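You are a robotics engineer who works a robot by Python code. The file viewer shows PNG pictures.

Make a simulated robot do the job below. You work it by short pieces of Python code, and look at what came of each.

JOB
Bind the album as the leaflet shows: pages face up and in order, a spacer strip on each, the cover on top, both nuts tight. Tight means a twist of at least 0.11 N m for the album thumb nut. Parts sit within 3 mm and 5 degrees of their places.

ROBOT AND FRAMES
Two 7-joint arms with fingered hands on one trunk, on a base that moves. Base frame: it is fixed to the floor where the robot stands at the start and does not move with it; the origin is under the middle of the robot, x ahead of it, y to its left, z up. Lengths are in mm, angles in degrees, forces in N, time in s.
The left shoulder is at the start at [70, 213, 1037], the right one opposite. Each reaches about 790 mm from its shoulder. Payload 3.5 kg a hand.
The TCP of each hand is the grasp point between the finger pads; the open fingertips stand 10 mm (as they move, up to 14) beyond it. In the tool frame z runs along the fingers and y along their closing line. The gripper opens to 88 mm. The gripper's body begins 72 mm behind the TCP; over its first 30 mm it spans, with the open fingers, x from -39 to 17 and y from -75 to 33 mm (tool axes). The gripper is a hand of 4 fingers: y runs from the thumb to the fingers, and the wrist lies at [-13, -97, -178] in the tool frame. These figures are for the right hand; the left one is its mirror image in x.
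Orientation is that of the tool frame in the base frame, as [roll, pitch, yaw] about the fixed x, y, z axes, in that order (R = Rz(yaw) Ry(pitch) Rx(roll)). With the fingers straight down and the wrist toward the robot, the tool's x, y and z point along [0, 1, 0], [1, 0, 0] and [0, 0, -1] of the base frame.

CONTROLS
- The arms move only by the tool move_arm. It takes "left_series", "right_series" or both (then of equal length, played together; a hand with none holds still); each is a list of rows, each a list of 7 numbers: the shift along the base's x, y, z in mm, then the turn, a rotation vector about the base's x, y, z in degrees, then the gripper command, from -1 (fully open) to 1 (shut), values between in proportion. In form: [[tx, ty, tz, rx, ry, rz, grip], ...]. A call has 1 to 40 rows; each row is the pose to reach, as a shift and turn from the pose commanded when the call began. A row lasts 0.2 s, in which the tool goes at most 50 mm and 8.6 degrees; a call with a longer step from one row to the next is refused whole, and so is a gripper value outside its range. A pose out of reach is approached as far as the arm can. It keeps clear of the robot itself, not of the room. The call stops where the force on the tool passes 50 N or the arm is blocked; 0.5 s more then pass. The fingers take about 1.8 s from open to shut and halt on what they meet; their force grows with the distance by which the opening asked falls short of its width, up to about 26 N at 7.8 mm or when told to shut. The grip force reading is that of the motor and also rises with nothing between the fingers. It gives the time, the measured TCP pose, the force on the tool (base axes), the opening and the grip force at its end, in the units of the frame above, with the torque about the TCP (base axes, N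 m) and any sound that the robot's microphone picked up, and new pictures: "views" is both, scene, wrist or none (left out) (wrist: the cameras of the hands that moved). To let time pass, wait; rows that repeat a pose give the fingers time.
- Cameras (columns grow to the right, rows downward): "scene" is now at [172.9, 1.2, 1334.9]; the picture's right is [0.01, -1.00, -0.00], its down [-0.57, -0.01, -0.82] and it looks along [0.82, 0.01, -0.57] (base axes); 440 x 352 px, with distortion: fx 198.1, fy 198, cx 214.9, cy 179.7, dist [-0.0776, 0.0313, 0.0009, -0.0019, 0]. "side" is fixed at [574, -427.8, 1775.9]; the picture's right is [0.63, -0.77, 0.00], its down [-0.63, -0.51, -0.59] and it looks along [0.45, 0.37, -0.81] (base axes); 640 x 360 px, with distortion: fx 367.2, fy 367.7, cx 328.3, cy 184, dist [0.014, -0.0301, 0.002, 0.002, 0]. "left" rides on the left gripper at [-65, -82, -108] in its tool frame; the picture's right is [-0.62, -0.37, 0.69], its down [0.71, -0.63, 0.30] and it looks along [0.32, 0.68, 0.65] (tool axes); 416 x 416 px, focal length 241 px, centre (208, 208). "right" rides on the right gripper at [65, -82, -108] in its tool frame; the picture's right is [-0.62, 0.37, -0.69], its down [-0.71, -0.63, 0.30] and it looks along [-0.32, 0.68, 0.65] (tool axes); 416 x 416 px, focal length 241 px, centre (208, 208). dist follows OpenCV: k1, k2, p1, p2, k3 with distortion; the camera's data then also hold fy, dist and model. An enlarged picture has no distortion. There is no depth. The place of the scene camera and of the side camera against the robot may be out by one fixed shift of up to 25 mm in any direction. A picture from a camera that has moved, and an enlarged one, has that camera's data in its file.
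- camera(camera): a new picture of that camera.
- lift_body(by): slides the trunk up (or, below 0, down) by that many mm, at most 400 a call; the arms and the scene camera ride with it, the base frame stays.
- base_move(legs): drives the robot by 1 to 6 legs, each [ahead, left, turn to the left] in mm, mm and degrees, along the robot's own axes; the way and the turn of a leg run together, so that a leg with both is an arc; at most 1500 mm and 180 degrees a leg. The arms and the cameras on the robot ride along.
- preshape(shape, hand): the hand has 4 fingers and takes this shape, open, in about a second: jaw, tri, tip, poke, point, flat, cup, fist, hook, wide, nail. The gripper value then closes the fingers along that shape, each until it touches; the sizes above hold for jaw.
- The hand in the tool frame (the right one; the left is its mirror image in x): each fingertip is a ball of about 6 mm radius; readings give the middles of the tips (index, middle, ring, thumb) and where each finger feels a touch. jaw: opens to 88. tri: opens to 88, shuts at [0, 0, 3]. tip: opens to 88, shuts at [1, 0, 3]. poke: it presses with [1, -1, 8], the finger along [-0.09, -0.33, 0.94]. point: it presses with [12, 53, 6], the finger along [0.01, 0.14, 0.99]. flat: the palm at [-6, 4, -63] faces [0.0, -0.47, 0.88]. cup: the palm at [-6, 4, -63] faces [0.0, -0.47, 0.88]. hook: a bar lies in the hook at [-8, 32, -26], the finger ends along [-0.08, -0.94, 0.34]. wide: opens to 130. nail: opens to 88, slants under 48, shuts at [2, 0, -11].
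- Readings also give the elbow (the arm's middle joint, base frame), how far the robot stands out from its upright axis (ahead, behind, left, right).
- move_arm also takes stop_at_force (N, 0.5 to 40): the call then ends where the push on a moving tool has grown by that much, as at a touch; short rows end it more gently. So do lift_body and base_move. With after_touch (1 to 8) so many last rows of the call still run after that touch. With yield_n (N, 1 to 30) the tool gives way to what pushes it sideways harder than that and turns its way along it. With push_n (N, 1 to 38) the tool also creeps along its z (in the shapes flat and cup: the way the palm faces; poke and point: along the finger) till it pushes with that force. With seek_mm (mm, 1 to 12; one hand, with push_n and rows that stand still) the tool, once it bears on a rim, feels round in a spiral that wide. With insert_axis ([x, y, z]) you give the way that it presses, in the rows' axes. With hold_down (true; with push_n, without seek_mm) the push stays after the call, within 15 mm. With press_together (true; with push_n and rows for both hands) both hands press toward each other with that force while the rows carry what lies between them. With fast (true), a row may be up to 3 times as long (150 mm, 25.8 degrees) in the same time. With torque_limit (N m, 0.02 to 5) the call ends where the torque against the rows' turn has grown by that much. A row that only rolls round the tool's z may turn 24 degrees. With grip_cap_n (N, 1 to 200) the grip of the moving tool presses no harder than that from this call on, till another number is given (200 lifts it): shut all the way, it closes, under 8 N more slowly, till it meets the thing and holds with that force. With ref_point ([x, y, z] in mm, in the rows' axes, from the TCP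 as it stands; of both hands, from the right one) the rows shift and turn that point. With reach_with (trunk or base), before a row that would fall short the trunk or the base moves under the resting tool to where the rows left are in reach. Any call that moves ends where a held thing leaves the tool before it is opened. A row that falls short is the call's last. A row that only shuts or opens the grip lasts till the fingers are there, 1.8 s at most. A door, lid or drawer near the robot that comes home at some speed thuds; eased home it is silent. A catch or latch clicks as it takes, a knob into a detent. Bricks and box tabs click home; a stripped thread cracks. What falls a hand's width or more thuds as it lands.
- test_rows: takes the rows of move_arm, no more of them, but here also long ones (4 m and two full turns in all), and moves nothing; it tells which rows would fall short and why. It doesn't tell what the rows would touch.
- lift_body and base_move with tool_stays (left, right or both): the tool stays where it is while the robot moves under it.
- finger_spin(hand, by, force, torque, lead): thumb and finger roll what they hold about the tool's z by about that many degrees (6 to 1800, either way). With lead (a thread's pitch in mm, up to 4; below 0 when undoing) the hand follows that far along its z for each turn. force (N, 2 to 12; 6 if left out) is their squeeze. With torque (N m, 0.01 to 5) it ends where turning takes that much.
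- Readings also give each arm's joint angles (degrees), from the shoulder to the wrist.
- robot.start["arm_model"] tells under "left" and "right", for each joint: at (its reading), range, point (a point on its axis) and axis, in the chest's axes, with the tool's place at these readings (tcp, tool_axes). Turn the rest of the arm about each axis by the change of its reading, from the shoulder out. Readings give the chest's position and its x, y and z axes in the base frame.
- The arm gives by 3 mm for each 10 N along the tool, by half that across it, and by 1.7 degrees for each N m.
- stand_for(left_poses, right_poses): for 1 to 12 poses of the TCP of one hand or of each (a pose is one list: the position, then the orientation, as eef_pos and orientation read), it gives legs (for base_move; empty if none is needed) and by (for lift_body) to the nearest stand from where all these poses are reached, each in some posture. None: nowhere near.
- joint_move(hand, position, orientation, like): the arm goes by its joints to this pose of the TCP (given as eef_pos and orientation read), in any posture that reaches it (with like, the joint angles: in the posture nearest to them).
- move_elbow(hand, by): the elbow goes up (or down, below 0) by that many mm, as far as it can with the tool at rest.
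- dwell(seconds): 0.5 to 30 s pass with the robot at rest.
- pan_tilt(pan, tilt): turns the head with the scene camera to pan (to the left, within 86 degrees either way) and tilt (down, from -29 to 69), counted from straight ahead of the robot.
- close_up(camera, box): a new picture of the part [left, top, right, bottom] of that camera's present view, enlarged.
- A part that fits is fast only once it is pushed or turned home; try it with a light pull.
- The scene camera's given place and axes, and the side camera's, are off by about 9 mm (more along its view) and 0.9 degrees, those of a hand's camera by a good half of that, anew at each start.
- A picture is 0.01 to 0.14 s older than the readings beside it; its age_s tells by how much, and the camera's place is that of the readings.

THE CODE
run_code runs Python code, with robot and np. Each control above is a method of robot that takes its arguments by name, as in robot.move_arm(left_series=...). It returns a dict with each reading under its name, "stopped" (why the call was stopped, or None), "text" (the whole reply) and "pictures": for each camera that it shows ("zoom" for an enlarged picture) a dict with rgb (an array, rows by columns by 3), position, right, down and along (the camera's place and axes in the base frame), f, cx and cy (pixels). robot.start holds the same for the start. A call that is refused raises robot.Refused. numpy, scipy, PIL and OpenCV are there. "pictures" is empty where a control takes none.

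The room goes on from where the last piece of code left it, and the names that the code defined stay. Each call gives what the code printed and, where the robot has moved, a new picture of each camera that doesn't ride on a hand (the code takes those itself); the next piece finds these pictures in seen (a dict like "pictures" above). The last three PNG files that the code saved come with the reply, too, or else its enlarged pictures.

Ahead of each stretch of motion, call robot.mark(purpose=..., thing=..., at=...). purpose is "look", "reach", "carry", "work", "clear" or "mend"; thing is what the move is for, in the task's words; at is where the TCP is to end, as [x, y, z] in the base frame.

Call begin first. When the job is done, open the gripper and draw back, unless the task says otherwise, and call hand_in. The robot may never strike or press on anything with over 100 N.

Request:
begin()

```text
The code runs in /workdir/runs/start0.
time: 0.0
left_eef_pos: [526.7, 198.7, 1214.7]
left_orientation: [-179.9, 0.0, 90.0]
left_wrist_force: [0.2, 0.5, -1.0]
left_ft_torque: [-0.02, 0.0, -0.02]
left_gripper_width: 87.5
left_finger_force: 0.0
left_shape: jaw
left_fingertips: [[-5.5, 48.8, 1.8], [9.3, 50.1, 2.6], [23.0, 50.1, 0.1], [-0.2, -50.4, 0.7]]
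left_joint angles: [167.5, 8.4, 23.9, 68.7, 46.1, -56.7, -30.9]
left_elbow: [157.9, 244.4, 1315.3]
right_eef_pos: [507.0, -242.2, 1119.2]
right_orientation: [-180.0, 0.0, 90.0]
right_wrist_force: [0.2, 0.4, -0.5]
right_ft_torque: [0.01, 0.02, 0.01]
right_gripper_width: 87.5
right_finger_force: 0.0
right_shape: jaw
right_fingertips: [[4.4, 48.9, 1.6], [-9.1, 50.9, 3.5], [-22.8, 50.0, -0.5], [-0.4, -50.0, 0.9]]
right_joint angles: [169.9, 26.1, 30.0, 94.6, 49.5, -34.7, -29.3]
right_elbow: [142.6, -329.2, 1300.2]
trunk travel left (down, up): [-600.0, 240.0]
robot x, y, heading: [-0.9, -1.9, -0.1]
stands out: [589.0, 265.0, 311.0, 405.0]
chest position: [2.1, -0.7, 1036.6]
chest axes: [[1.0, 0.0, -0.0025], [0.0, 1.0, 0.0003], [0.0025, -0.0003, 1.0]]
head pan, tilt: [0.8, 34.4]
at 0 s; pictures: scene, side
```

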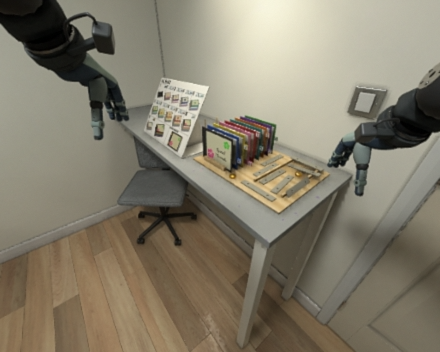

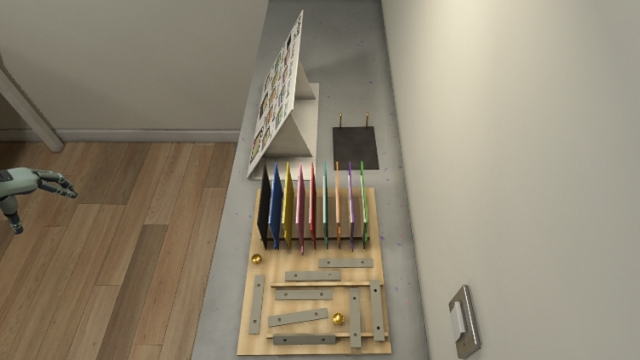

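```python
import json
print({k:(v if k not in('pictures','text') else None) for k,v in robot.start.items()})
for k,p in robot.start['pictures'].items():
    print(k,{a:b for a,b in p.items() if a!='rgb'})
r=robot.close_up(camera='scene',box=[135,70,220,160])
r=robot.close_up(camera='scene',box=[190,105,340,220])
r=robot.close_up(camera='side',box=[220,150,410,360])
print(r['text'])
```

```text
{'stopped': None, 'text': None, 'time': 0.0, 'left_eef_pos': [526.7, 198.7, 1214.7], 'left_orientation': [-179.9, 0.0, 90.0], 'left_wrist_force': [0.2, 0.5, -1.0], 'left_ft_torque': [-0.02, 0.0, -0.02], 'left_gripper_width': 87.5, 'left_finger_force': 0.0, 'left_shape': 'jaw', 'left_fingertips': [[-5.5, 48.8, 1.8], [9.3, 50.1, 2.6], [23.0, 50.1, 0.1], [-0.2, -50.4, 0.7]], 'left_joint angles': [167.5, 8.4, 23.9, 68.7, 46.1, -56.7, -30.9], 'left_elbow': [157.9, 244.4, 1315.3], 'right_eef_pos': [507.0, -242.2, 1119.2], 'right_orientation': [-180.0, 0.0, 90.0], 'right_wrist_force': [0.2, 0.4, -0.5], 'right_ft_torque': [0.01, 0.02, 0.01], 'right_gripper_width': 87.5, 'right_finger_force': 0.0, 'right_shape': 'jaw', 'right_fingertips': [[4.4, 48.9, 1.6], [-9.1, 50.9, 3.5], [-22.8, 50.0, -0.5], [-0.4, -50.0, 0.9]], 'right_joint angles': [169.9, 26.1, 30.0, 94.6, 49.5, -34.7, -29.3], 'right_elbow': [142.6, -329.2, 1300.2], 'trunk travel left (down, up)': [-600.0, 240.0], 'robot x, y, heading': [-0.9, -1.9, -0.1], 'stands out': [589.0, 265.0, 311.0, 405.0], 'chest position': [2.1, -0.7, 1036.6], 'chest axes': [[1.0, 0.0, -0.0025], [0.0, 1.0, 0.0003], [0.0025, -0.0003, 1.0]], 'head pan, tilt': [0.8, 34.4], 'pictures': None, 'arm_model': {'left': {'at': [167.48, 8.4, 23.91, 68.71, 46.12, -56.74, -30.91], 'range': [[-66.0, 170.0], [-23.0, 147.0], [-147.0, 147.0], [2.0, 144.0], [-84.0, 84.0],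 [-115.0, 115.0], [-172.0, 172.0]], 'point': [[67.4, 145.8, 0.3], [67.4, 213.2, 0.3], [86.2, 226.2, 85.8], [156.2, 244.8, 281.4], [356.4, 181.9, 358.1], [421.7, 213.0, 357.9], [455.0, 213.0, 314.1]], 'axis': [[0.0, -1.0, 0.0003], [-0.9768, 0.0001, 0.2143], [-0.212, -0.1463, -0.9663], [0.3673, 0.9043, -0.2175], [-0.1313, 0.282, 0.9504], [0.409, -0.8579, 0.311], [-0.605, 0.0001, 0.7962]], 'slides': [False, False, False, False, False, False, False], 'tcp': [519.3, 200.4, 180.5], 'tool_axes': [[0.0, 1.0, -0.0002], [1.0, 0.0, 0.004], [0.004, -0.0002, -1.0]]}, 'right': {'at': [169.93, 26.1, 29.97, 94.63, 49.53, -34.72, -29.3], 'range': [[-66.0, 170.0], [-23.0, 147.0], [-147.0, 147.0], [2.0, 144.0], [-84.0, 84.0], [-115.0, 115.0], [-172.0, 172.0]], 'point': [[67.4, -145.0, 0.4], [67.4, -212.5, 0.4], [81.1, -251.4, 78.7], [138.9, -329.3, 263.4], [339.5, -233.9, 288.0], [404.0, -254.1, 262.4], [437.3, -254.1, 218.6]], 'axis': [[0.0, -1.0, 0.0003], [0.985, -0.0001, -0.1724], [0.1548, -0.4396, 0.8848], [-0.4263, 0.7782, 0.4612], [-0.2263, 0.4019, -0.8873], [-0.3896, -0.8722, -0.2957], [0.6049, -0.0003, -0.7963]], 'slides': [False, False, False, False, False, False, False], 'tcp': [501.6, -241.6, 85.0], 'tool_axes': [[-0.0001, 1.0, -0.0004], [1.0, 0.0001, 0.0039], [0.0039, -0.0004, -1.0]]}}}
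scene {'position': array([1.7290e+02, 1.2000e+00, 1.3349e+03]), 'right': array([ 1.430e-02, -9.999e-01, -4.000e-04]), 'down': array([-0.5673, -0.0078, -0.8235]), 'along': array([ 0.8234,  0.012 , -0.5674]), 'f': 198.1, 'cx': 214.9, 'cy': 179.7, 'fy': 198.0, 'dist': array([-0.0776,  0.0313,  0.0009, -0.0019,  0.    ]), 'model': 'radial', 'age_s': 0.031}
right {'position': array([ 425.1, -176.8, 1227.9]), 'right': array([ 0.3688, -0.6191,  0.6933]), 'down': array([-0.6296, -0.7151, -0.3037]), 'along': array([ 0.6837, -0.3245, -0.6535]), 'f': 241.3, 'cx': 208.0, 'cy': 208.0, 'age_s': 0.022}
left {'position': array([ 441.1,  134. , 1322.7]), 'right': array([-0.3695, -0.6203, -0.6918]), 'down': array([-0.6304,  0.7144, -0.3038]), 'along': array([ 0.6827,  0.3238, -0.655 ]), 'f': 241.3, 'cx': 208.0, 'cy': 208.0, 'age_s': 0.04}
side {'position': array([ 574. , -427.8, 1775.9]), 'right': array([ 0.6326, -0.7745,  0.    ]), 'down': array([-0.6278, -0.5127, -0.5857]), 'along': array([ 0.4536,  0.3705, -0.8106]), 'f': 367.2, 'cx': 328.3, 'cy': 184.0, 'fy': 367.7, 'dist': array([ 0.014 , -0.0301,  0.002 ,  0.002 ,  0.    ]), 'model': 'radial', 'age_s': 0.113}
1.71 times; it has an f, cx and cy of its own
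at 0 s; pictures: 002_zoom.png, 003_zoom.png, 004_zoom.png
```

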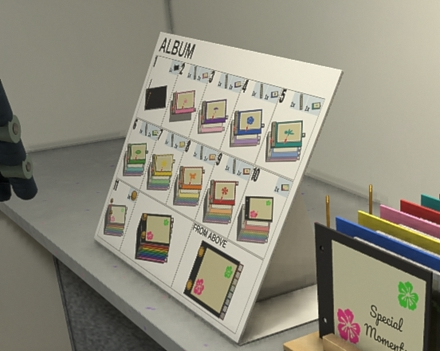

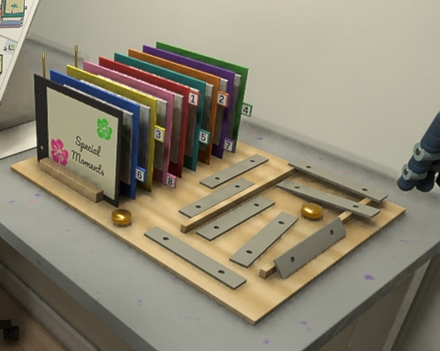

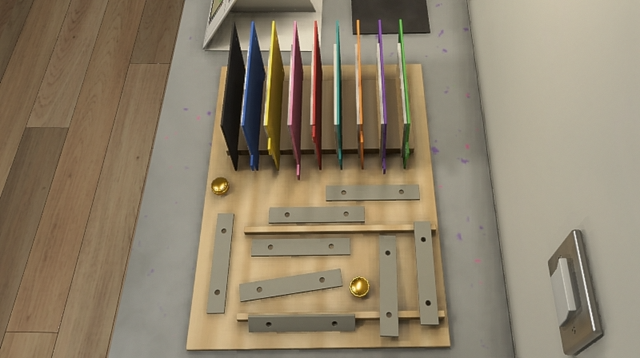

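```python
r=robot.close_up(camera='scene',box=[155,75,210,119])
r=robot.close_up(camera='scene',box=[143,100,198,144])
r=robot.close_up(camera='side',box=[300,100,407,180])
print(r['text'])
```

```text
4.48 times; it has an f, cx and cy of its own
at 0 s; pictures: 005_zoom.png, 006_zoom.png, 007_zoom.png
```

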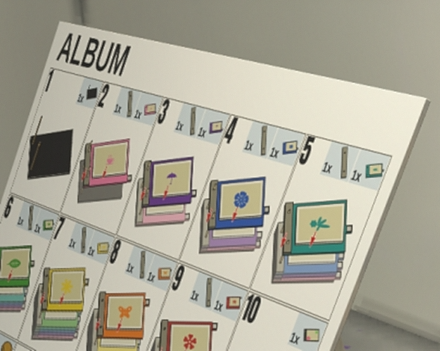

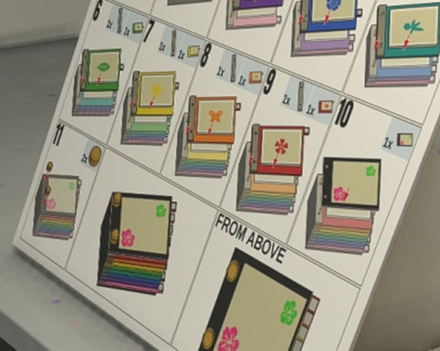

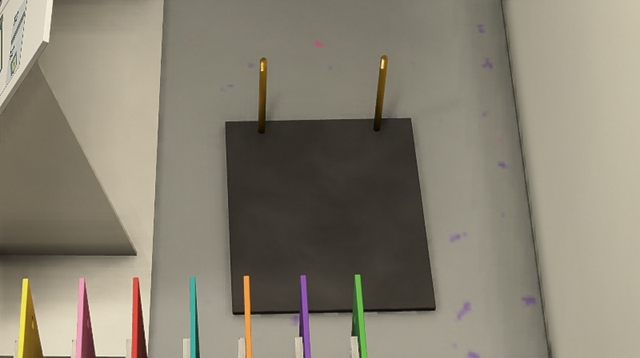

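```python
import cv2
from PIL import Image, ImageDraw
from scipy.spatial.transform import Rotation as Rot
np.set_printoptions(precision=2,suppress=True,linewidth=150)
def ray(p,uv):
    fy=p.get('fy',p['f'])
    if p.get('dist') is not None:
        K=np.array([[p['f'],0,p['cx']],[0,fy,p['cy']],[0,0,1.]])
        x,y=cv2.undistortPoints(np.array([[uv]],float),K,np.array(p['dist'],float))[0,0]
    else:
        x=(uv[0]-p['cx'])/p['f'];y=(uv[1]-p['cy'])/fy
    d=x*np.array(p['right'])+y*np.array(p['down'])+np.array(p['along'])
    return np.array(p['position'],float),d/np.linalg.norm(d)
def proj(p,X):
    X=np.atleast_2d(np.array(X,float))-np.array(p['position'])
    c=np.stack([X@p['right'],X@p['down'],X@p['along']],1)
    fy=p.get('fy',p['f'])
    K=np.array([[p['f'],0,p['cx']],[0,fy,p['cy']],[0,0,1.]])
    d=np.array(p['dist'],float) if p.get('dist') is not None else np.zeros(5)
    return cv2.projectPoints(c,np.zeros(3),np.zeros(3),K,d)[0][:,0]
def onz(p,uv,z):
    o,d=ray(p,uv);return o+d*(z-o[2])/d[2]
def tri(*obs):
    A=np.zeros((3,3));b=np.zeros(3);rs=[]
    for p,uv in obs:
        o,d=ray(p,uv);M=np.eye(3)-np.outer(d,d);A+=M;b+=M@o;rs.append((o,M))
    X=np.linalg.solve(A,b)
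    return X,[round(float(np.linalg.norm(M@(X-o))),1) for o,M in rs]
def zoom(cam,box):
    return robot.close_up(camera=cam,box=[float(b) for b in box])['pictures']['zoom']
def save(p,name,s=1):
    im=Image.fromarray(np.array(p['rgb'] if isinstance(p,dict) else p).astype(np.uint8))
    if s!=1: im=im.resize((int(im.width*s),int(im.height*s)),Image.LANCZOS)
    im.save(name)
S0=robot.start['pictures']
zs1=zoom('scene',[190,105,340,220]); zd1=zoom('side',[220,150,410,360]); zd2=zoom('side',[300,100,407,180])
print({a:b for a,b in zs1.items() if a!='rgb'}, zs1['rgb'].shape)
print({a:b for a,b in zd1.items() if a!='rgb'}, zd1['rgb'].shape)
print('nutA',tri((zs1,(121,215)),(zd1,(220,184))))
print('nutB',tri((zs1,(312,210)),(zd1,(359,285))))
print('board near corner',tri((zs1,(253,322)),(zd1,(187,349))))
print('board far corner',tri((zs1,(404,209)),(zd1,(450,347))))
print('post1 top',tri((zs1,(43,55)),(zd2,(263,60))))
print('post2 top',tri((zs1,(76,46)),(zd2,(384,58))))
print('cover TL',tri((zs1,(34,75)),(zd1,(234,21))))
print('green TL',tri((zs1,(157,42)),(zd1,(400,20))))
save(S0['left'],'l.png',2);save(S0['right'],'r.png',2);save(S0['scene'],'s.png',2)
```

```text
{'position': array([ 172.9,    1.2, 1334.9]), 'right': array([ 0.01, -1.  , -0.  ]), 'down': array([-0.57, -0.01, -0.82]), 'along': array([ 0.82,  0.01, -0.57]), 'f': 560.8, 'cx': 71.2, 'cy': 226.6, 'age_s': 0.031} (351, 440, 3)
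{'position': array([ 574. , -427.8, 1775.9]), 'right': array([ 0.63, -0.77,  0.  ]), 'down': array([-0.63, -0.51, -0.59]), 'along': array([ 0.45,  0.37, -0.81]), 'f': 629.2, 'cx': 342.9, 'cy': 58.2, 'age_s': 0.113} (358, 640, 3)
nutA (array([756.65, -53.29, 949.93]), [1.2, 1.2])
nutB (array([ 770.72, -293.69,  951.06]), [0.2, 0.2])
board near corner (array([ 580.06, -174.85,  939.84]), [1.5, 1.5])
board far corner (array([ 787.27, -422.78,  941.38]), [3.2, 3.2])
post1 top (array([1240.91,   69.17,  995.62]), [1.8, 1.8])
post2 top (array([1293.57,    6.19,  996.97]), [2.1, 2.1])
cover TL (array([ 922.09,   61.59, 1069.02]), [1.8, 1.8])
green TL (array([1075.76, -123.83, 1069.41]), [1.9, 1.9])
at 0 s; pictures: l.png, r.png, s.png
```

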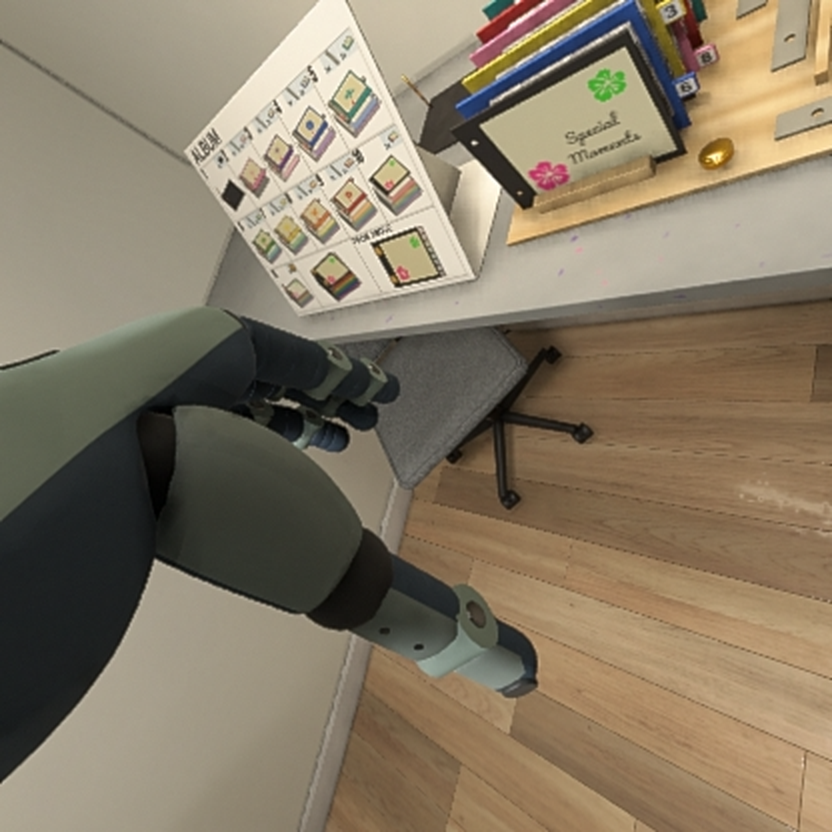

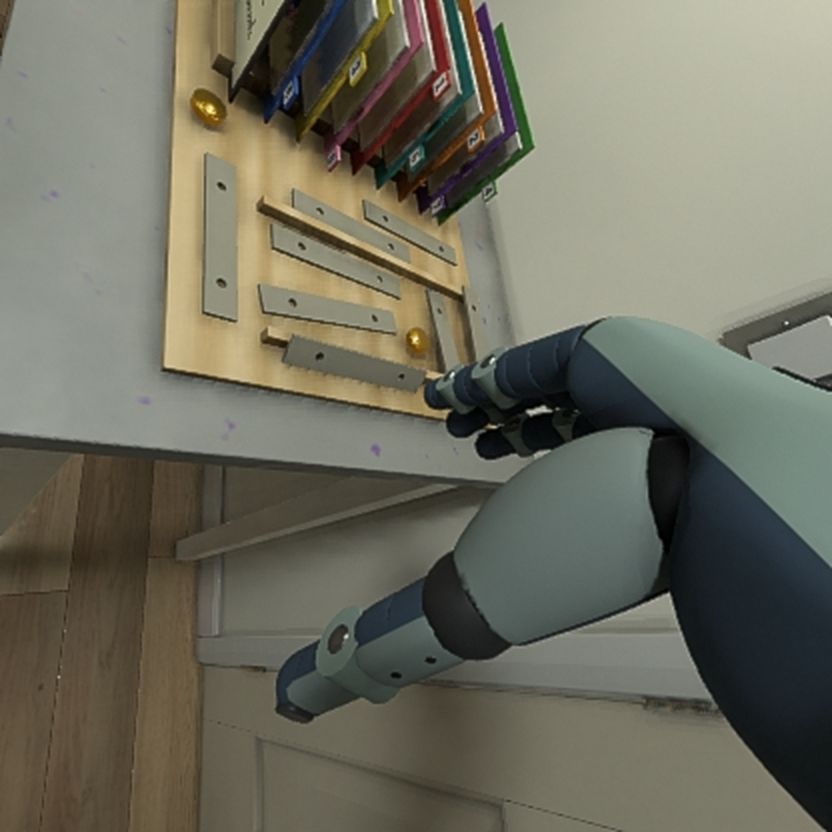

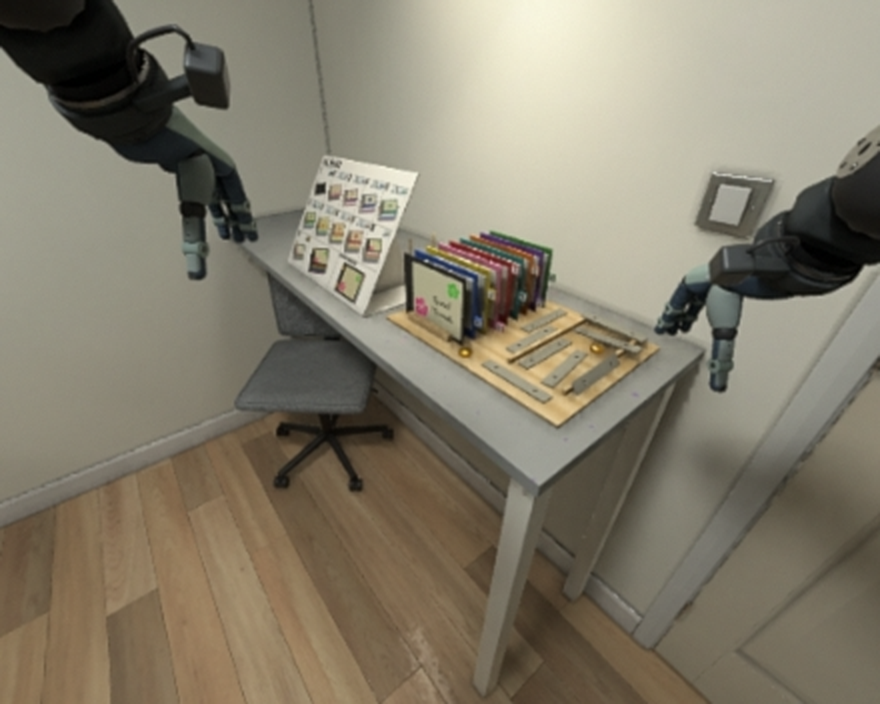

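```python
zl1=zoom('left',[220,0,370,150]); zr1=zoom('right',[100,0,270,170]); zr2=zoom('right',[75,70,255,250])
save(zl1,'a.png',2);save(zr1,'b.png',2);save(zr2,'c.png',2)
```

```text
at 0 s; pictures: a.png, b.png, c.png
```

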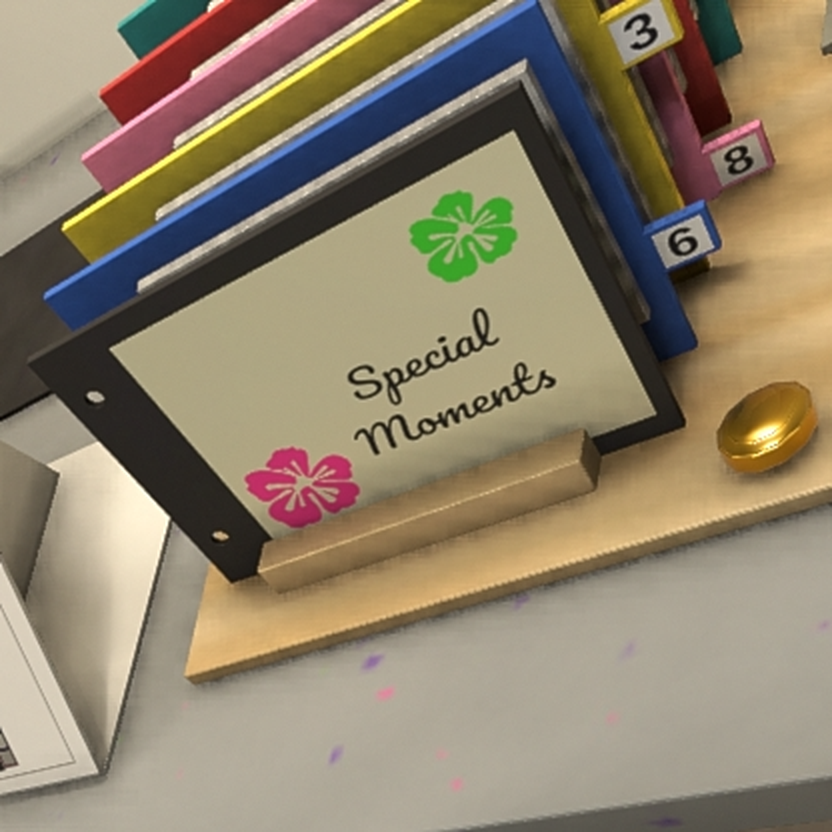

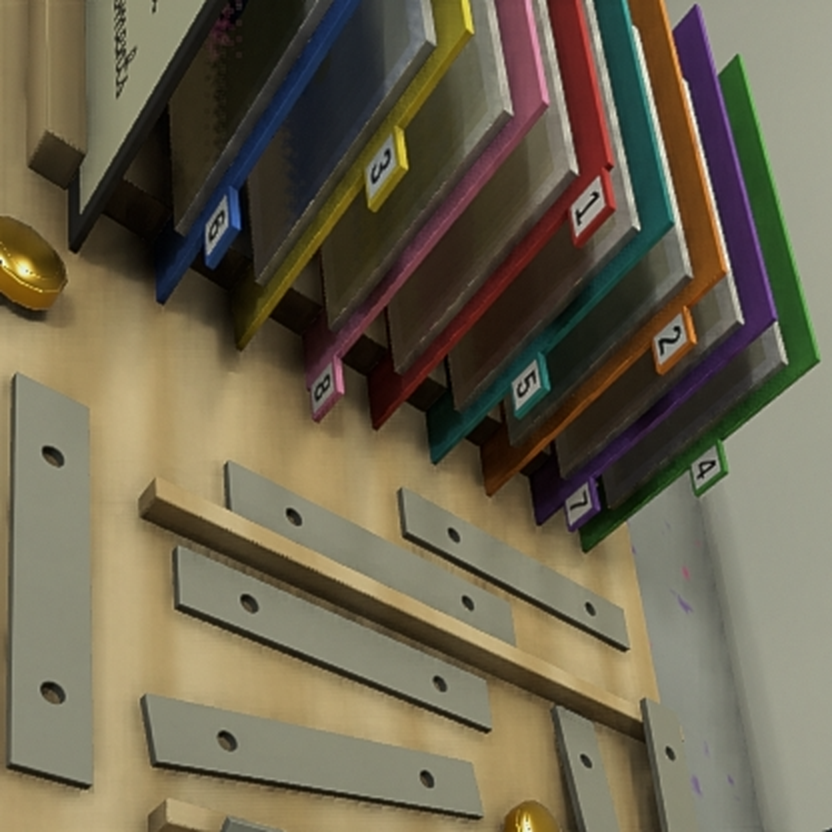

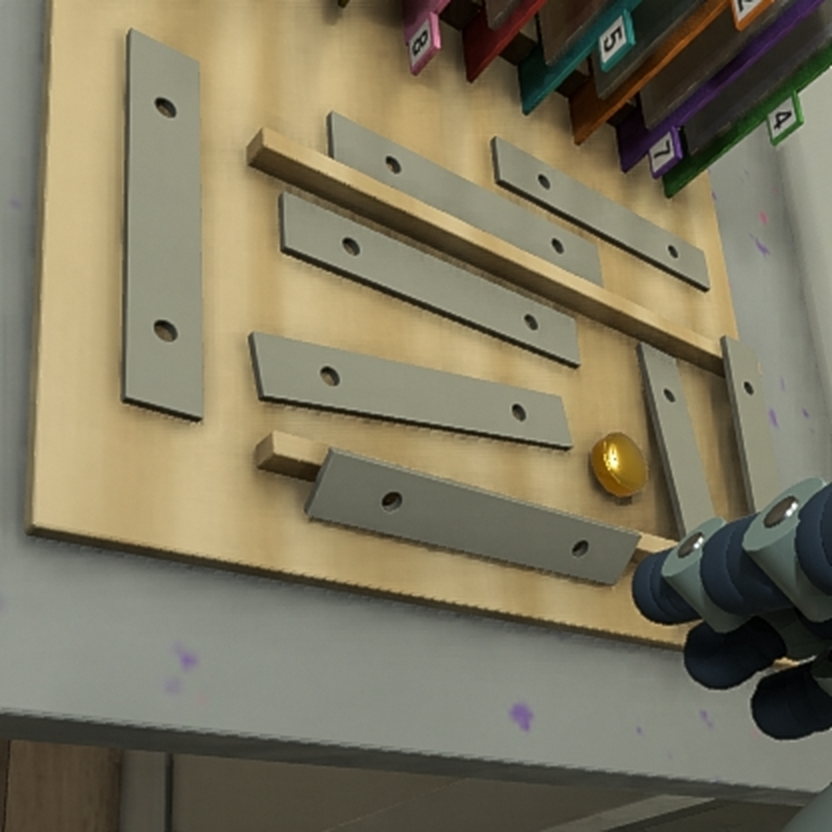

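```python
zd3=zoom('side',[230,155,410,256]); zd4=zoom('side',[225,250,405,358]); zs2=zoom('scene',[195,110,285,182])
save(zd3,'a.png',2);save(zd4,'b.png',2);save(zs2,'c.png',2)
```

```text
at 0 s; pictures: a.png, b.png, c.png
```

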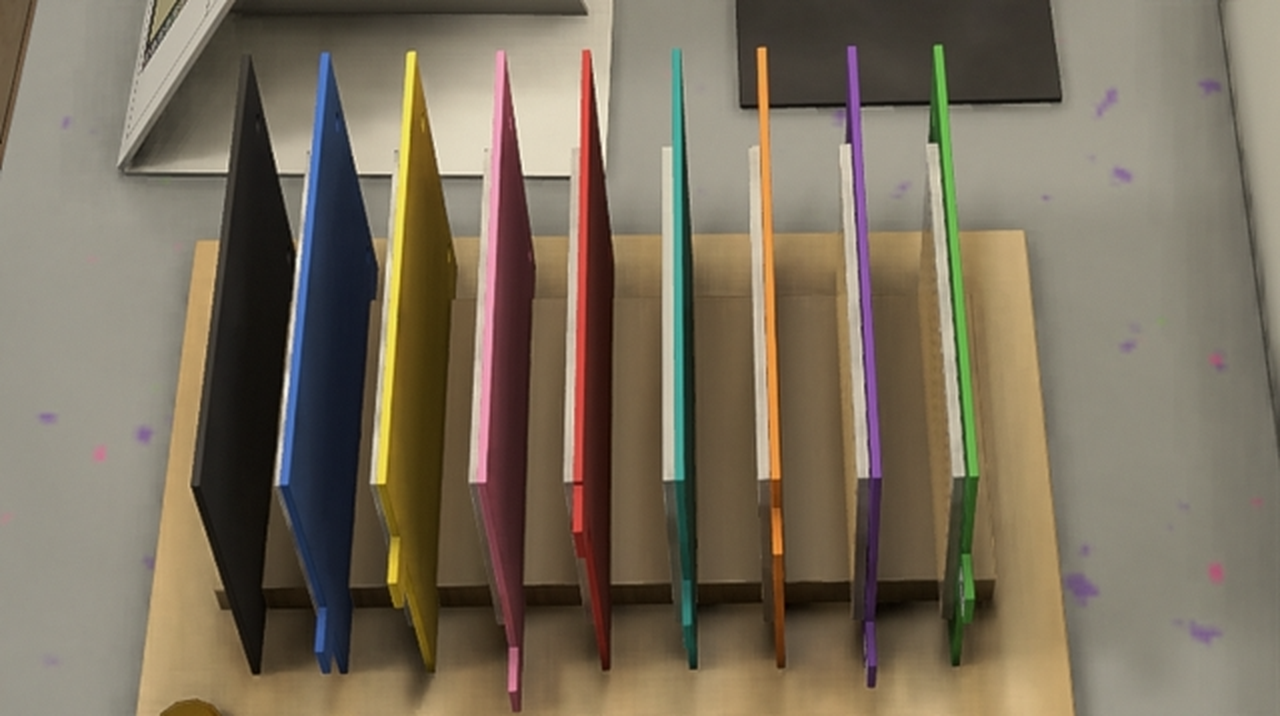

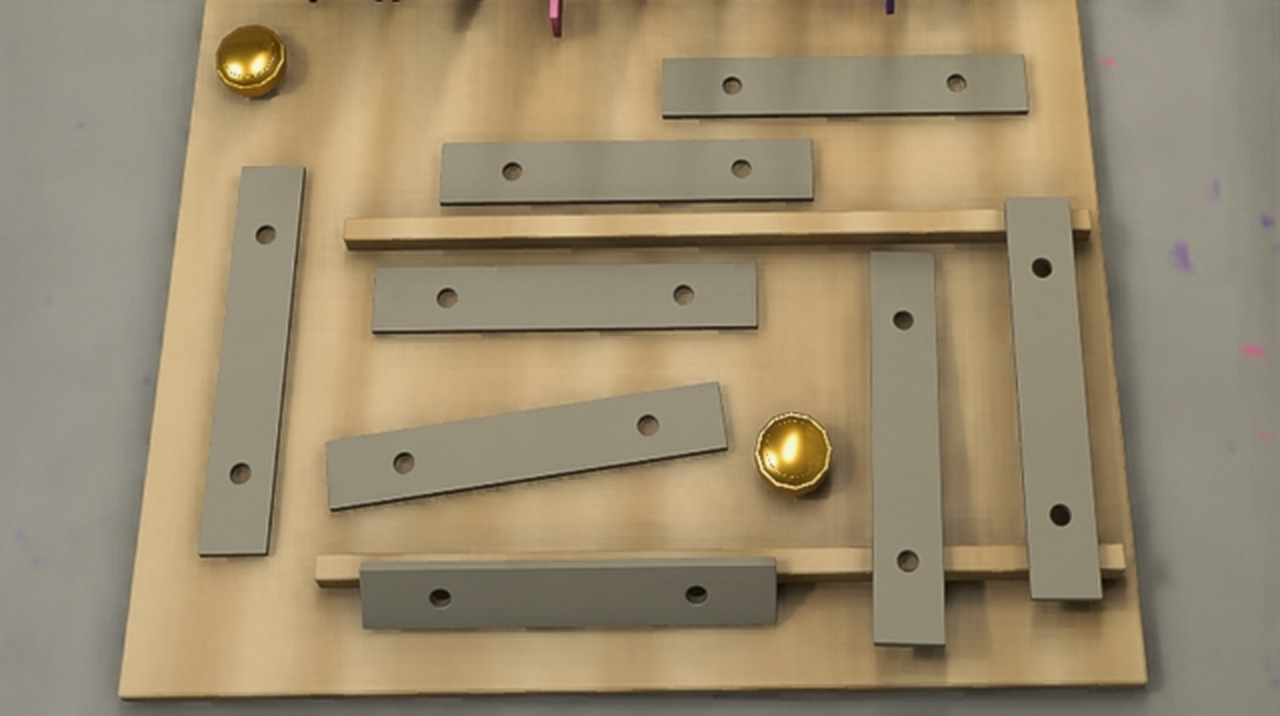

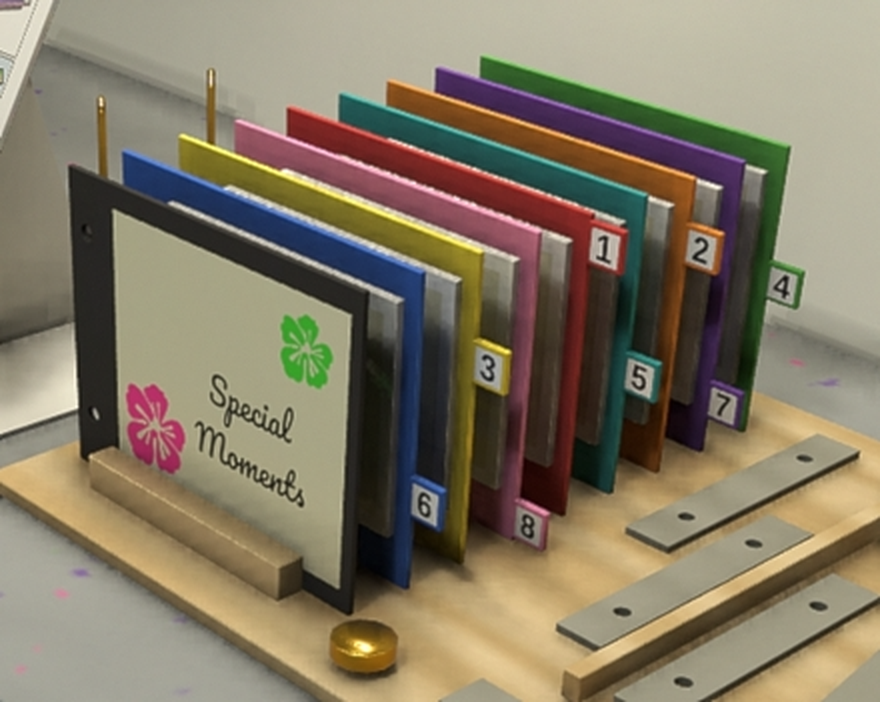

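```python
h=lambda x,y:(x/2-0.25,y/2-0.25)
obs={
 'sA1':[(zr2,h(165,107)),(zd4,h(265,234))],
 'sA2':[(zr2,h(165,330)),(zd4,h(240,473))],
 'sB1':[(zr2,h(544,181)),(zd4,h(732,85)),(zs2,h(686,516))],
 'sB2':[(zr2,h(672,251)),(zd4,h(956,83)),(zs2,h(805,458))],
 'sC1':[(zr2,h(393,164)),(zd4,h(512,171)),(zs2,h(622,611))],
 'sC2':[(zr2,h(557,245)),(zd4,h(741,168)),(zs2,h(753,543))],
 'sD1':[(zr2,h(350,246)),(zd4,h(447,297)),(zs2,h(683,681))],
 'sD2':[(zr2,h(531,321)),(zd4,h(683,294)),(zs2,h(818,606))],
 'sE1':[(zr2,h(330,376)),(zd4,h(404,462))],
 'sE2':[(zr2,h(518,411)),(zd4,h(647,425))],
 'sF1':[(zr2,h(391,500)),(zd4,h(440,597))],
 'sF2':[(zr2,h(580,548)),(zd4,h(696,594))],
 'sG1':[(zr2,h(669,394)),(zd4,h(903,319))],
 'sH1':[(zr2,h(748,387)),(zd4,h(1041,267))],
 'covTL':[(zl1,h(29,361)),(zd3,h(243,56)),(zs2,h(68,167))],
 'covTR':[(zl1,h(519,85)),(zd3,h(192,486)),(zs2,h(362,293))],
 'covBR':[(zl1,h(680,428)),(zd3,h(252,673)),(zs2,h(349,614)),(zr1,h(68,248))],
 'covH1':[(zl1,h(95,397)),(zs2,h(87,232))],
 'covH2':[(zl1,h(220,536)),(zs2,h(95,413))],
 'grTL':[(zd3,h(933,46)),(zs2,h(481,58)),(zr1,h(738,55))],
 'grTR':[(zd3,h(969,476)),(zs2,h(786,148)),(zr1,h(815,360))],
 'grBR':[(zd3,h(952,664)),(zs2,h(743,431)),(zr1,h(583,549))],
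 'pkTR':[(zd3,h(477,483)),(zs2,h(537,234)),(zr1,h(541,102))],
 'pkTL':[(zd3,h(497,52)),(zs2,h(234,122)),(zl1,h(85,160))],
}
P={}
for k,v in obs.items():
    X,e=tri(*v);P[k]=X;print(k,X,e)
d=P['covTL']-P['covTR'];print(np.linalg.norm(d),np.degrees(np.arctan2(d[1],d[0])))
d=P['grTR']-P['covTR'];print(np.linalg.norm(d),np.degrees(np.arctan2(d[1],d[0])))
for s in 'ABCDEF': print(s,np.linalg.norm(P['s'+s+'1']-P['s'+s+'2']))
```

```text
sA1 [712.25 -95.74 951.76] [11.5, 11.5]
sA2 [ 652.1  -147.28  949.27] [11.2, 11.2]
sB1 [ 858.23 -187.29  950.38] [15.6, 10.5, 5.5]
sB2 [ 911.38 -249.23  949.75] [16.5, 10.8, 5.9]
sC1 [ 782.9  -148.23  951.19] [14.7, 10.1, 5.1]
sC2 [ 836.48 -209.8   950.25] [15.5, 10.3, 5.5]
sD1 [ 735.65 -161.78  951.05] [14.3, 9.6, 5.0]
sD2 [ 789.11 -223.5   950.23] [15.2, 9.8, 5.6]
sE1 [ 689.88 -186.46  948.34] [11.5, 11.5]
sE2 [ 750.87 -240.52  948.54] [12.2, 12.2]
sF1 [ 667.13 -226.64  954.12] [11.3, 11.3]
sF2 [ 720.16 -289.37  954.74] [11.6, 11.6]
sG1 [ 832.66 -285.35  952.57] [12.8, 12.8]
sH1 [ 874.07 -312.28  962.08] [13.2, 13.2]
covTL [ 921.47   63.26 1072.36] [6.3, 5.6, 1.0]
covTR [ 790.43  -47.9  1073.35] [5.9, 5.7, 0.3]
covBR [786.36 -43.51 947.52] [5.1, 10.5, 6.6, 13.3]
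covH1 [ 938.68   57.13 1038.23] [1.3, 1.3]
covH2 [941.92  56.79 951.23] [0.8, 0.8]
grTL [1069.54 -115.48 1076.62] [11.0, 6.1, 16.4]
grTR [ 940.08 -226.07 1077.08] [10.5, 5.3, 15.6]
grBR [ 943.68 -229.82  946.89] [10.8, 6.4, 16.9]
pkTR [ 839.55 -111.11 1078.14] [10.2, 4.4, 14.2]
pkTL [ 978.95   -4.15 1071.75] [5.2, 0.5, 5.6]
171.8453478473152 40.30824933430559
232.7156282577545 -49.970944203615716
A 79.2488884063356
B 81.61507228814897
C 81.62606051194047
D 81.66190526391925
E 81.49508324467759
F 82.13798765633274
at 0 s; pictures: none, as the robot has not moved
```

```python
zd5=zoom('side',[0,140,160,250]); zs3=zoom('scene',[100,60,230,260]); zd6=zoom('side',[220,0,440,190])
save(zd5,'a.png',2);save(zs3,'b.png',3);save(zd6,'c.png',2)
def Rof(o): return Rot.from_euler('xyz',o,degrees=True).as_matrix()
st=robot.start
for hd in('left','right'):
    T=np.array(st[hd+'_eef_pos'])+np.array(st[hd+'_fingertips'])@Rof(st[hd+'_orientation']).T
    print(hd,T,'\n',proj(zd5,T)*2,'\n',proj(S0['scene'],T)*2)
```

```text
left [[ 575.5   193.2  1212.81]
 [ 576.8   208.   1212.01]
 [ 576.8   221.7  1214.51]
 [ 476.3   198.5  1214.09]] 
 [[538.91 326.63]
 [518.65 299.25]
 [489.99 270.41]
 [180.02 545.28]] 
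 [[250.27 235.  ]
 [237.16 235.57]
 [223.82 233.39]
 [197.15 270.26]]
right [[ 555.9 -237.8 1117.6]
 [ 557.9 -251.3 1115.7]
 [ 557.  -265.  1119.7]
 [ 457.  -242.6 1118.3]] 
 [[1560.89 1479.01]
 [1604.89 1511.14]
 [1636.76 1550.58]
 [1253.16 1857.66]] 
 [[646.54 327.17]
 [656.75 327.91]
 [669.87 325.41]
 [697.76 380.24]]
at 0 s; pictures: a.png, b.png, c.png
```

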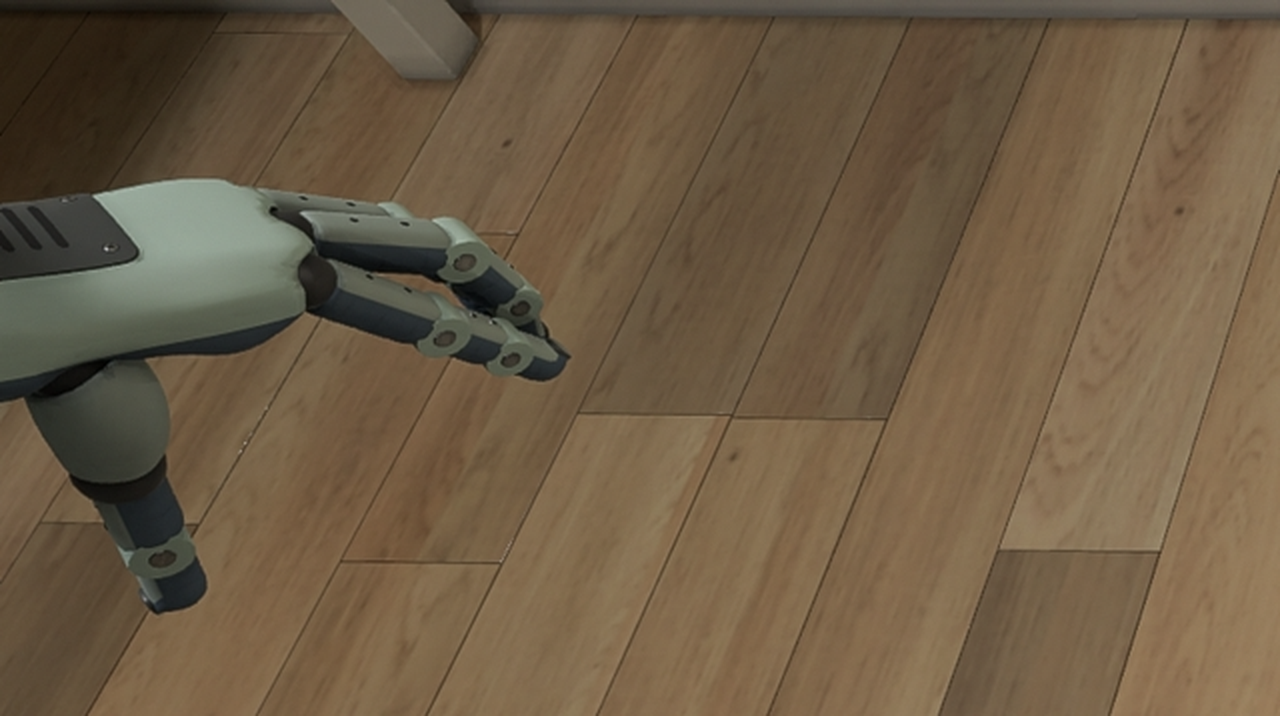

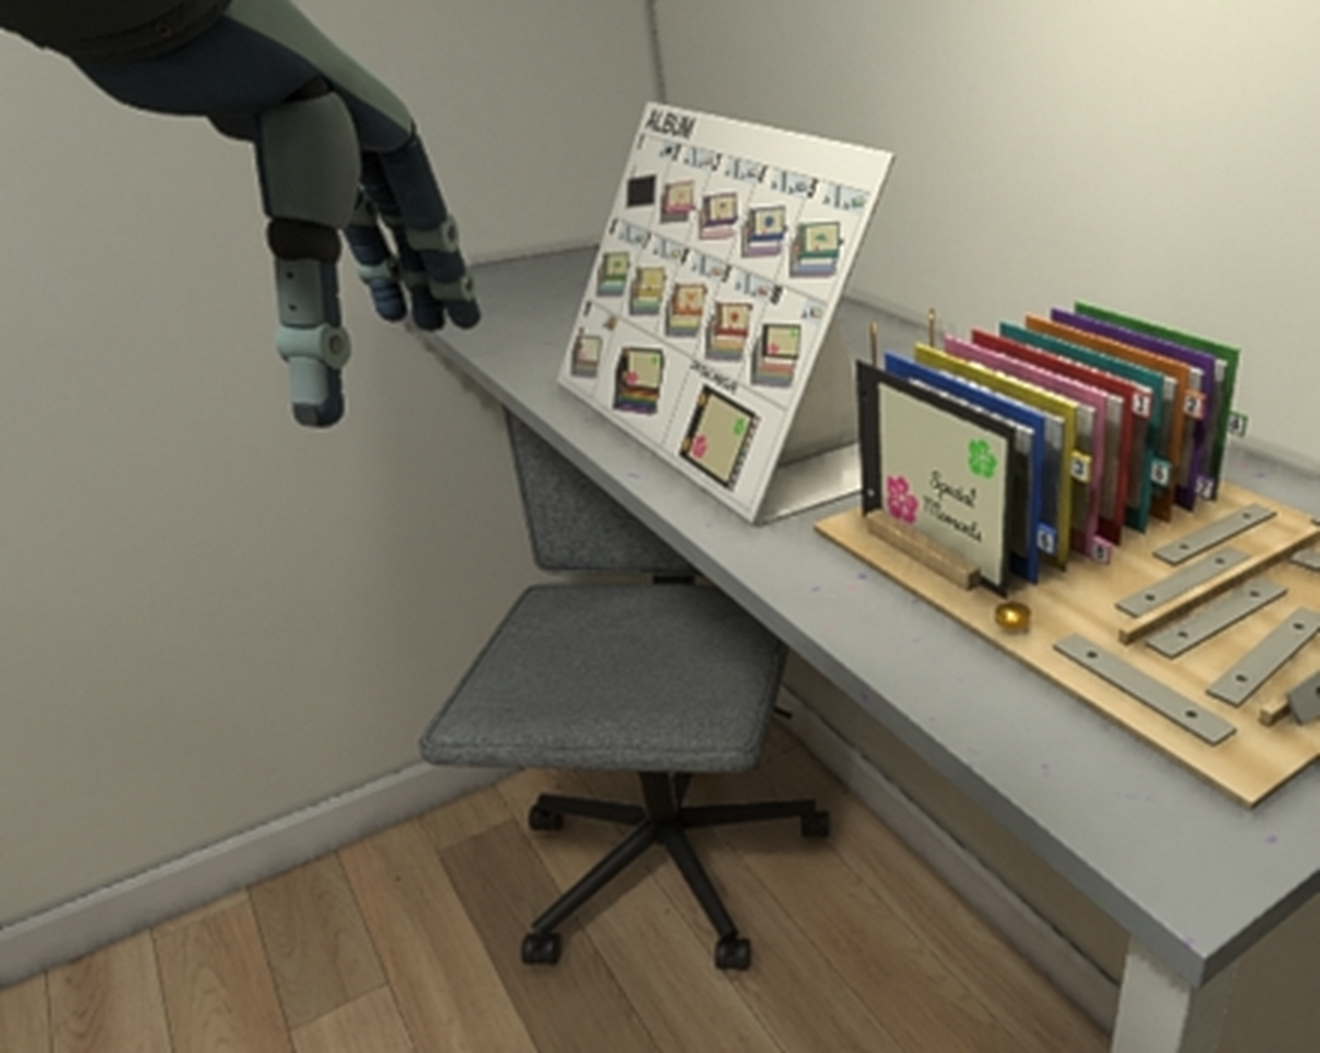

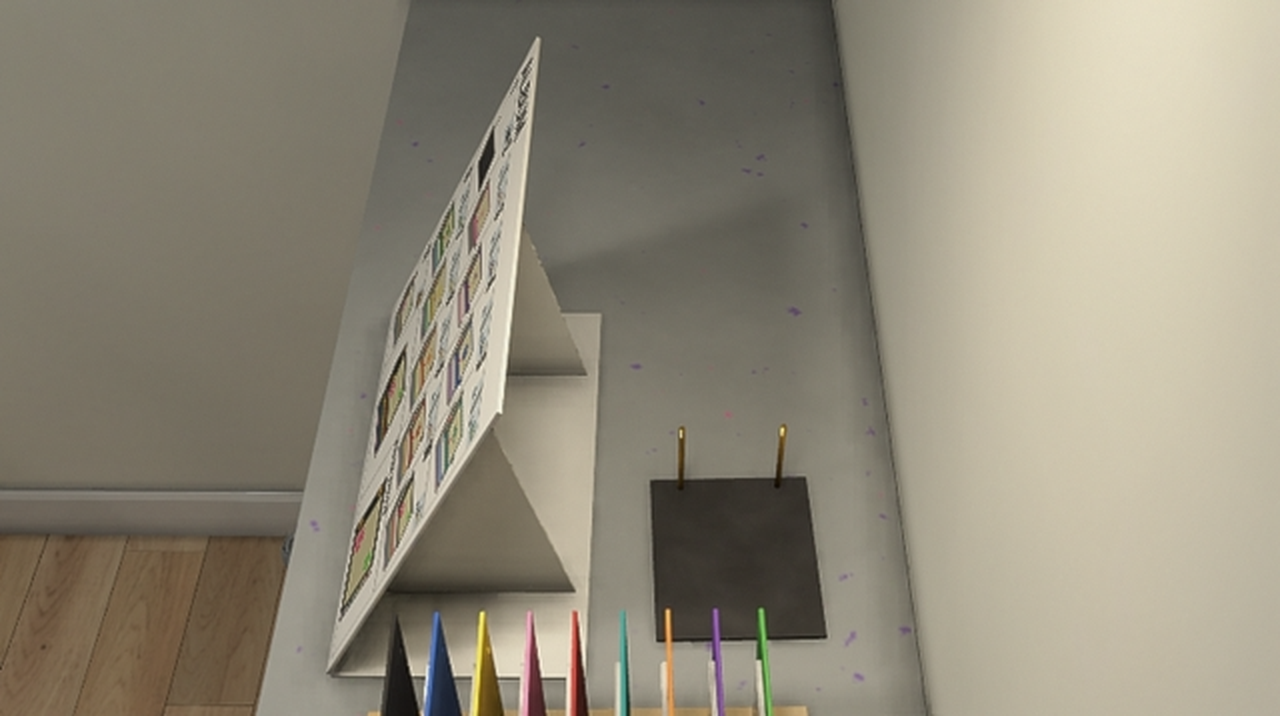

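```python
from scipy.optimize import least_squares
CAL={'shift':np.zeros(3),'scene':np.zeros(6),'side':np.zeros(6),'left':np.zeros(6),'right':np.zeros(6)}
def tag(p,c): p['cam']=c; return p
for c in S0: tag(S0[c],c)
for p in (zs1,zs2,zs3): tag(p,'scene')
for p in (zd1,zd2,zd3,zd4,zd5,zd6): tag(p,'side')
tag(zl1,'left');tag(zr1,'right');tag(zr2,'right')
def zoom(cam,box):
    return tag(robot.close_up(camera=cam,box=[float(b) for b in box])['pictures']['zoom'],cam)
def snap(cam): return tag(robot.camera(camera=cam)['pictures'][cam],cam)
def cor(p,cal=None):
    cal=cal or CAL
    R=np.stack([p['right'],p['down'],p['along']],1).astype(float)
    u,s,vt=np.linalg.svd(R);R=u@vt
    c=cal[p['cam']]
    pos=np.array(p['position'],float)+R@c[:3]+(cal['shift'] if p['cam'] in('scene','side') else 0)
    R=R@Rot.from_rotvec(np.radians(c[3:])).as_matrix()
    q=dict(p);q.update(position=pos,right=R[:,0],down=R[:,1],along=R[:,2]);return q
t3=lambda x,y:((x+.5)/3-.5,(y+.5)/3-.5)
obs.update({
 'post1':[(zs2,h(101,99)),(zd2,(263,60))],
 'post2':[(zs2,h(210,71)),(zd2,(384,58))],
 'lfTR':[(zs3,t3(890,154)),(zd6,h(497,413))],
 'lfTL':[(zs3,t3(648,103)),(zd6,h(537,39)),(S0['left'],h(184,150))],
 'lfBR':[(zs3,t3(753,520)),(zd6,h(329,671)),(S0['left'],h(474,278))],
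 'bdNL':[(zs3,t3(816,525)),(zd3,h(196,241)),(zl1,h(186,676))],
 'bdNR':[(zs3,t3(1252,799)),(zd4,h(120,695)),(zr2,h(30,525))],
})
obs['sA1'].append((zs3,t3(1092,654)));obs['sA2'].append((zs3,t3(1191,714)))
TL=np.array(st['left_eef_pos'])+np.array(st['left_fingertips'])@Rof(st['left_orientation']).T
TR=np.array(st['right_eef_pos'])+np.array(st['right_fingertips'])@Rof(st['right_orientation']).T
known=[(zd5,h(542,358),TL[0],1.5),(zd5,h(180,586),TL[3],1.5),(zs3,t3(463,311),TL[0],1.5),(zs3,t3(427,313),TL[1],1.5),(zs3,t3(390,305),TL[2],1.5),(zs3,t3(318,405),TL[3],1.5),
 (S0['scene'],h(719,381),TR[3],2),(S0['scene'],h(663,327),TR[0],2),
 (S0['left'],h(386,386),TL[0],1.5),(S0['left'],h(514,674),TL[3],1.5),(S0['right'],h(440,393),TR[0],1.5),(S0['right'],h(299,700),TR[3],1.5)]
CAMS=['scene','side','left','right']
def unpack(x):
    cal={'shift':x[:3]}
    for i,c in enumerate(CAMS): cal[c]=x[3+6*i:9+6*i]
    return cal
def perp(q,uv,X):
    o,d=ray(q,uv);w=X-o;e=w-d*(w@d)
    return np.array([e@q['right'],e@q['down']])
def BA(obs,known,extra=None,sig=0.5):
    names=list(obs)
    x0=np.concatenate([CAL['shift']]+[CAL[c] for c in CAMS]+[tri(*[(cor(p),uv) for p,uv in obs[n]])[0] for n in names])
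    def f(x):
        cal=unpack(x);res=[x[:3]/12];cache={}
        def C(p):
            if id(p) not in cache: cache[id(p)]=cor(p,cal)
            return cache[id(p)]
        for c in CAMS:
            k=1 if c in('scene','side') else .55
            res+= [cal[c][:3]/(np.array([4.5,4.5,7])*k),cal[c][3:]/(.55*k)]
        Pn={n:x[27+3*i:30+3*i] for i,n in enumerate(names)}
        for n in names:
            for p,uv in obs[n]: res.append(perp(C(p),uv,Pn[n])/sig)
        for p,uv,X,s in known: res.append(perp(C(p),uv,X)/s)
        if extra: res.append(np.array(extra(Pn)))
        return np.concatenate(res)
    s=least_squares(f,x0,loss='soft_l1')
    return unpack(s.x),{n:s.x[27+3*i:30+3*i] for i,n in enumerate(names)},s
def ex(P):
    zs=np.array([P['s'+a+b][2] for a in 'ABCDE' for b in '12'])
    return list((zs-zs.mean())/.3)+[(P['covTL'][2]-P['covTR'][2])/.3,(P['grTL'][2]-P['covTR'][2])/.5,(P['post1'][2]-P['post2'][2])/.5]
CAL,P,s=BA(obs,known,ex)
print(CAL,s.cost)
for p,uv,X,sg in known: print(p['cam'],perp(cor(p),uv,X))
d=P['covTR']-P['covTL']+P['grTR']-P['grTL'];d[2]=0;U=d/np.linalg.norm(d);Z=np.array([0,0,1.]);V=np.cross(Z,U)
RT=np.stack([U,V,Z],1);print(U,V,np.degrees(np.arctan2(V[1],V[0])))
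for k in P: print(k,P[k]@RT,tri(*[(cor(p),uv) for p,uv in obs[k]])[1])
```

```text
{'shift': array([ 7.36,  8.6 , -7.4 ]), 'scene': array([ 1.55, -0.01,  4.14,  0.73, -0.17,  0.33]), 'side': array([-2.38, -1.01,  1.96,  0.42, -0.32, -0.12]), 'left': array([ 1.08,  1.67,  5.99,  0.11, -0.02, -0.28]), 'right': array([ 1.59,  0.47,  9.85, -0.47, -0.15,  0.45])} 30.86183964765933
side [-0.71  0.98]
side [-1.44 -0.41]
scene [0.3  0.31]
scene [0.4  0.02]
scene [0.41 0.59]
scene [ 0.18 -0.91]
scene [-0.33  1.55]
scene [-1.31  1.6 ]
left [-0.15  0.77]
left [-1.1  -2.34]
right [0.02 1.17]
right [ 1.02 -2.02]
[-0.76 -0.65  0.  ] [ 0.65 -0.76  0.  ] -49.80496877637597
sA1 [-490.42  533.96  950.07] [0.2, 0.0, 0.3]
sA2 [-410.19  533.73  949.98] [0.2, 0.2, 0.3]
sB1 [-543.41  695.6   950.01] [0.1, 0.1, 0.1]
sB2 [-543.17  775.69  949.98] [0.2, 0.1, 0.1]
sC1 [-512.11  618.17  950.04] [0.1, 0.1, 0.1]
sC2 [-512.23  698.35  950.  ] [0.2, 0.1, 0.2]
sD1 [-467.38  597.85  950.  ] [0.1, 0.0, 0.1]
sD2 [-467.47  678.06  950.02] [0.4, 0.1, 0.4]
sE1 [-412.8   587.06  950.04] [0.1, 0.1]
sE2 [-423.93  666.21  950.06] [0.2, 0.2]
sF1 [-369.19  601.97  957.61] [0.1, 0.1]
sF2 [-368.99  682.21  957.71] [0.0, 0.0]
sG1 [-456.82  751.98  953.52] [0.1, 0.1]
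sH1 [-470.84  798.73  962.42] [0.1, 0.1]
covTL [-748.92  540.77 1076.46] [0.3, 0.1, 0.3]
covTR [-579.63  540.74 1076.41] [0.6, 0.3, 0.6]
covBR [-580.13  540.85  947.17] [0.7, 0.2, 0.7, 0.5]
covH1 [-738.44  541.01 1052.46] [0.0, 0.0]
covH2 [-739.03  541.72  971.94] [0.1, 0.1]
grTL [-749.1   777.83 1076.26] [0.8, 0.4, 0.5]
grTR [-579.66  777.86 1075.63] [0.4, 0.0, 0.4]
grBR [-580.35  782.12  946.98] [0.2, 0.5, 0.3]
pkTR [-579.17  627.64 1075.97] [0.2, 0.1, 0.1]
pkTL [-749.2   627.8  1076.41] [0.2, 0.3, 0.5]
post1 [-991.77  737.3  1009.51] [0.2, 0.2]
post2 [-993.05  817.63 1009.46] [0.2, 0.2]
lfTR [-798.47  615.99 1204.52] [0.8, 0.8]
lfTL [-1216.75   627.43  1206.1 ] [0.3, 0.2, 0.2]
lfBR [-804.27  468.78  945.09] [0.7, 0.1, 0.8]
bdNL [-763.84  502.57  945.72] [1.0, 0.9, 0.5]
bdNR [-344.23  502.59  945.98] [0.9, 0.5, 1.1]
at 0 s; pictures: none, as the robot has not moved
```

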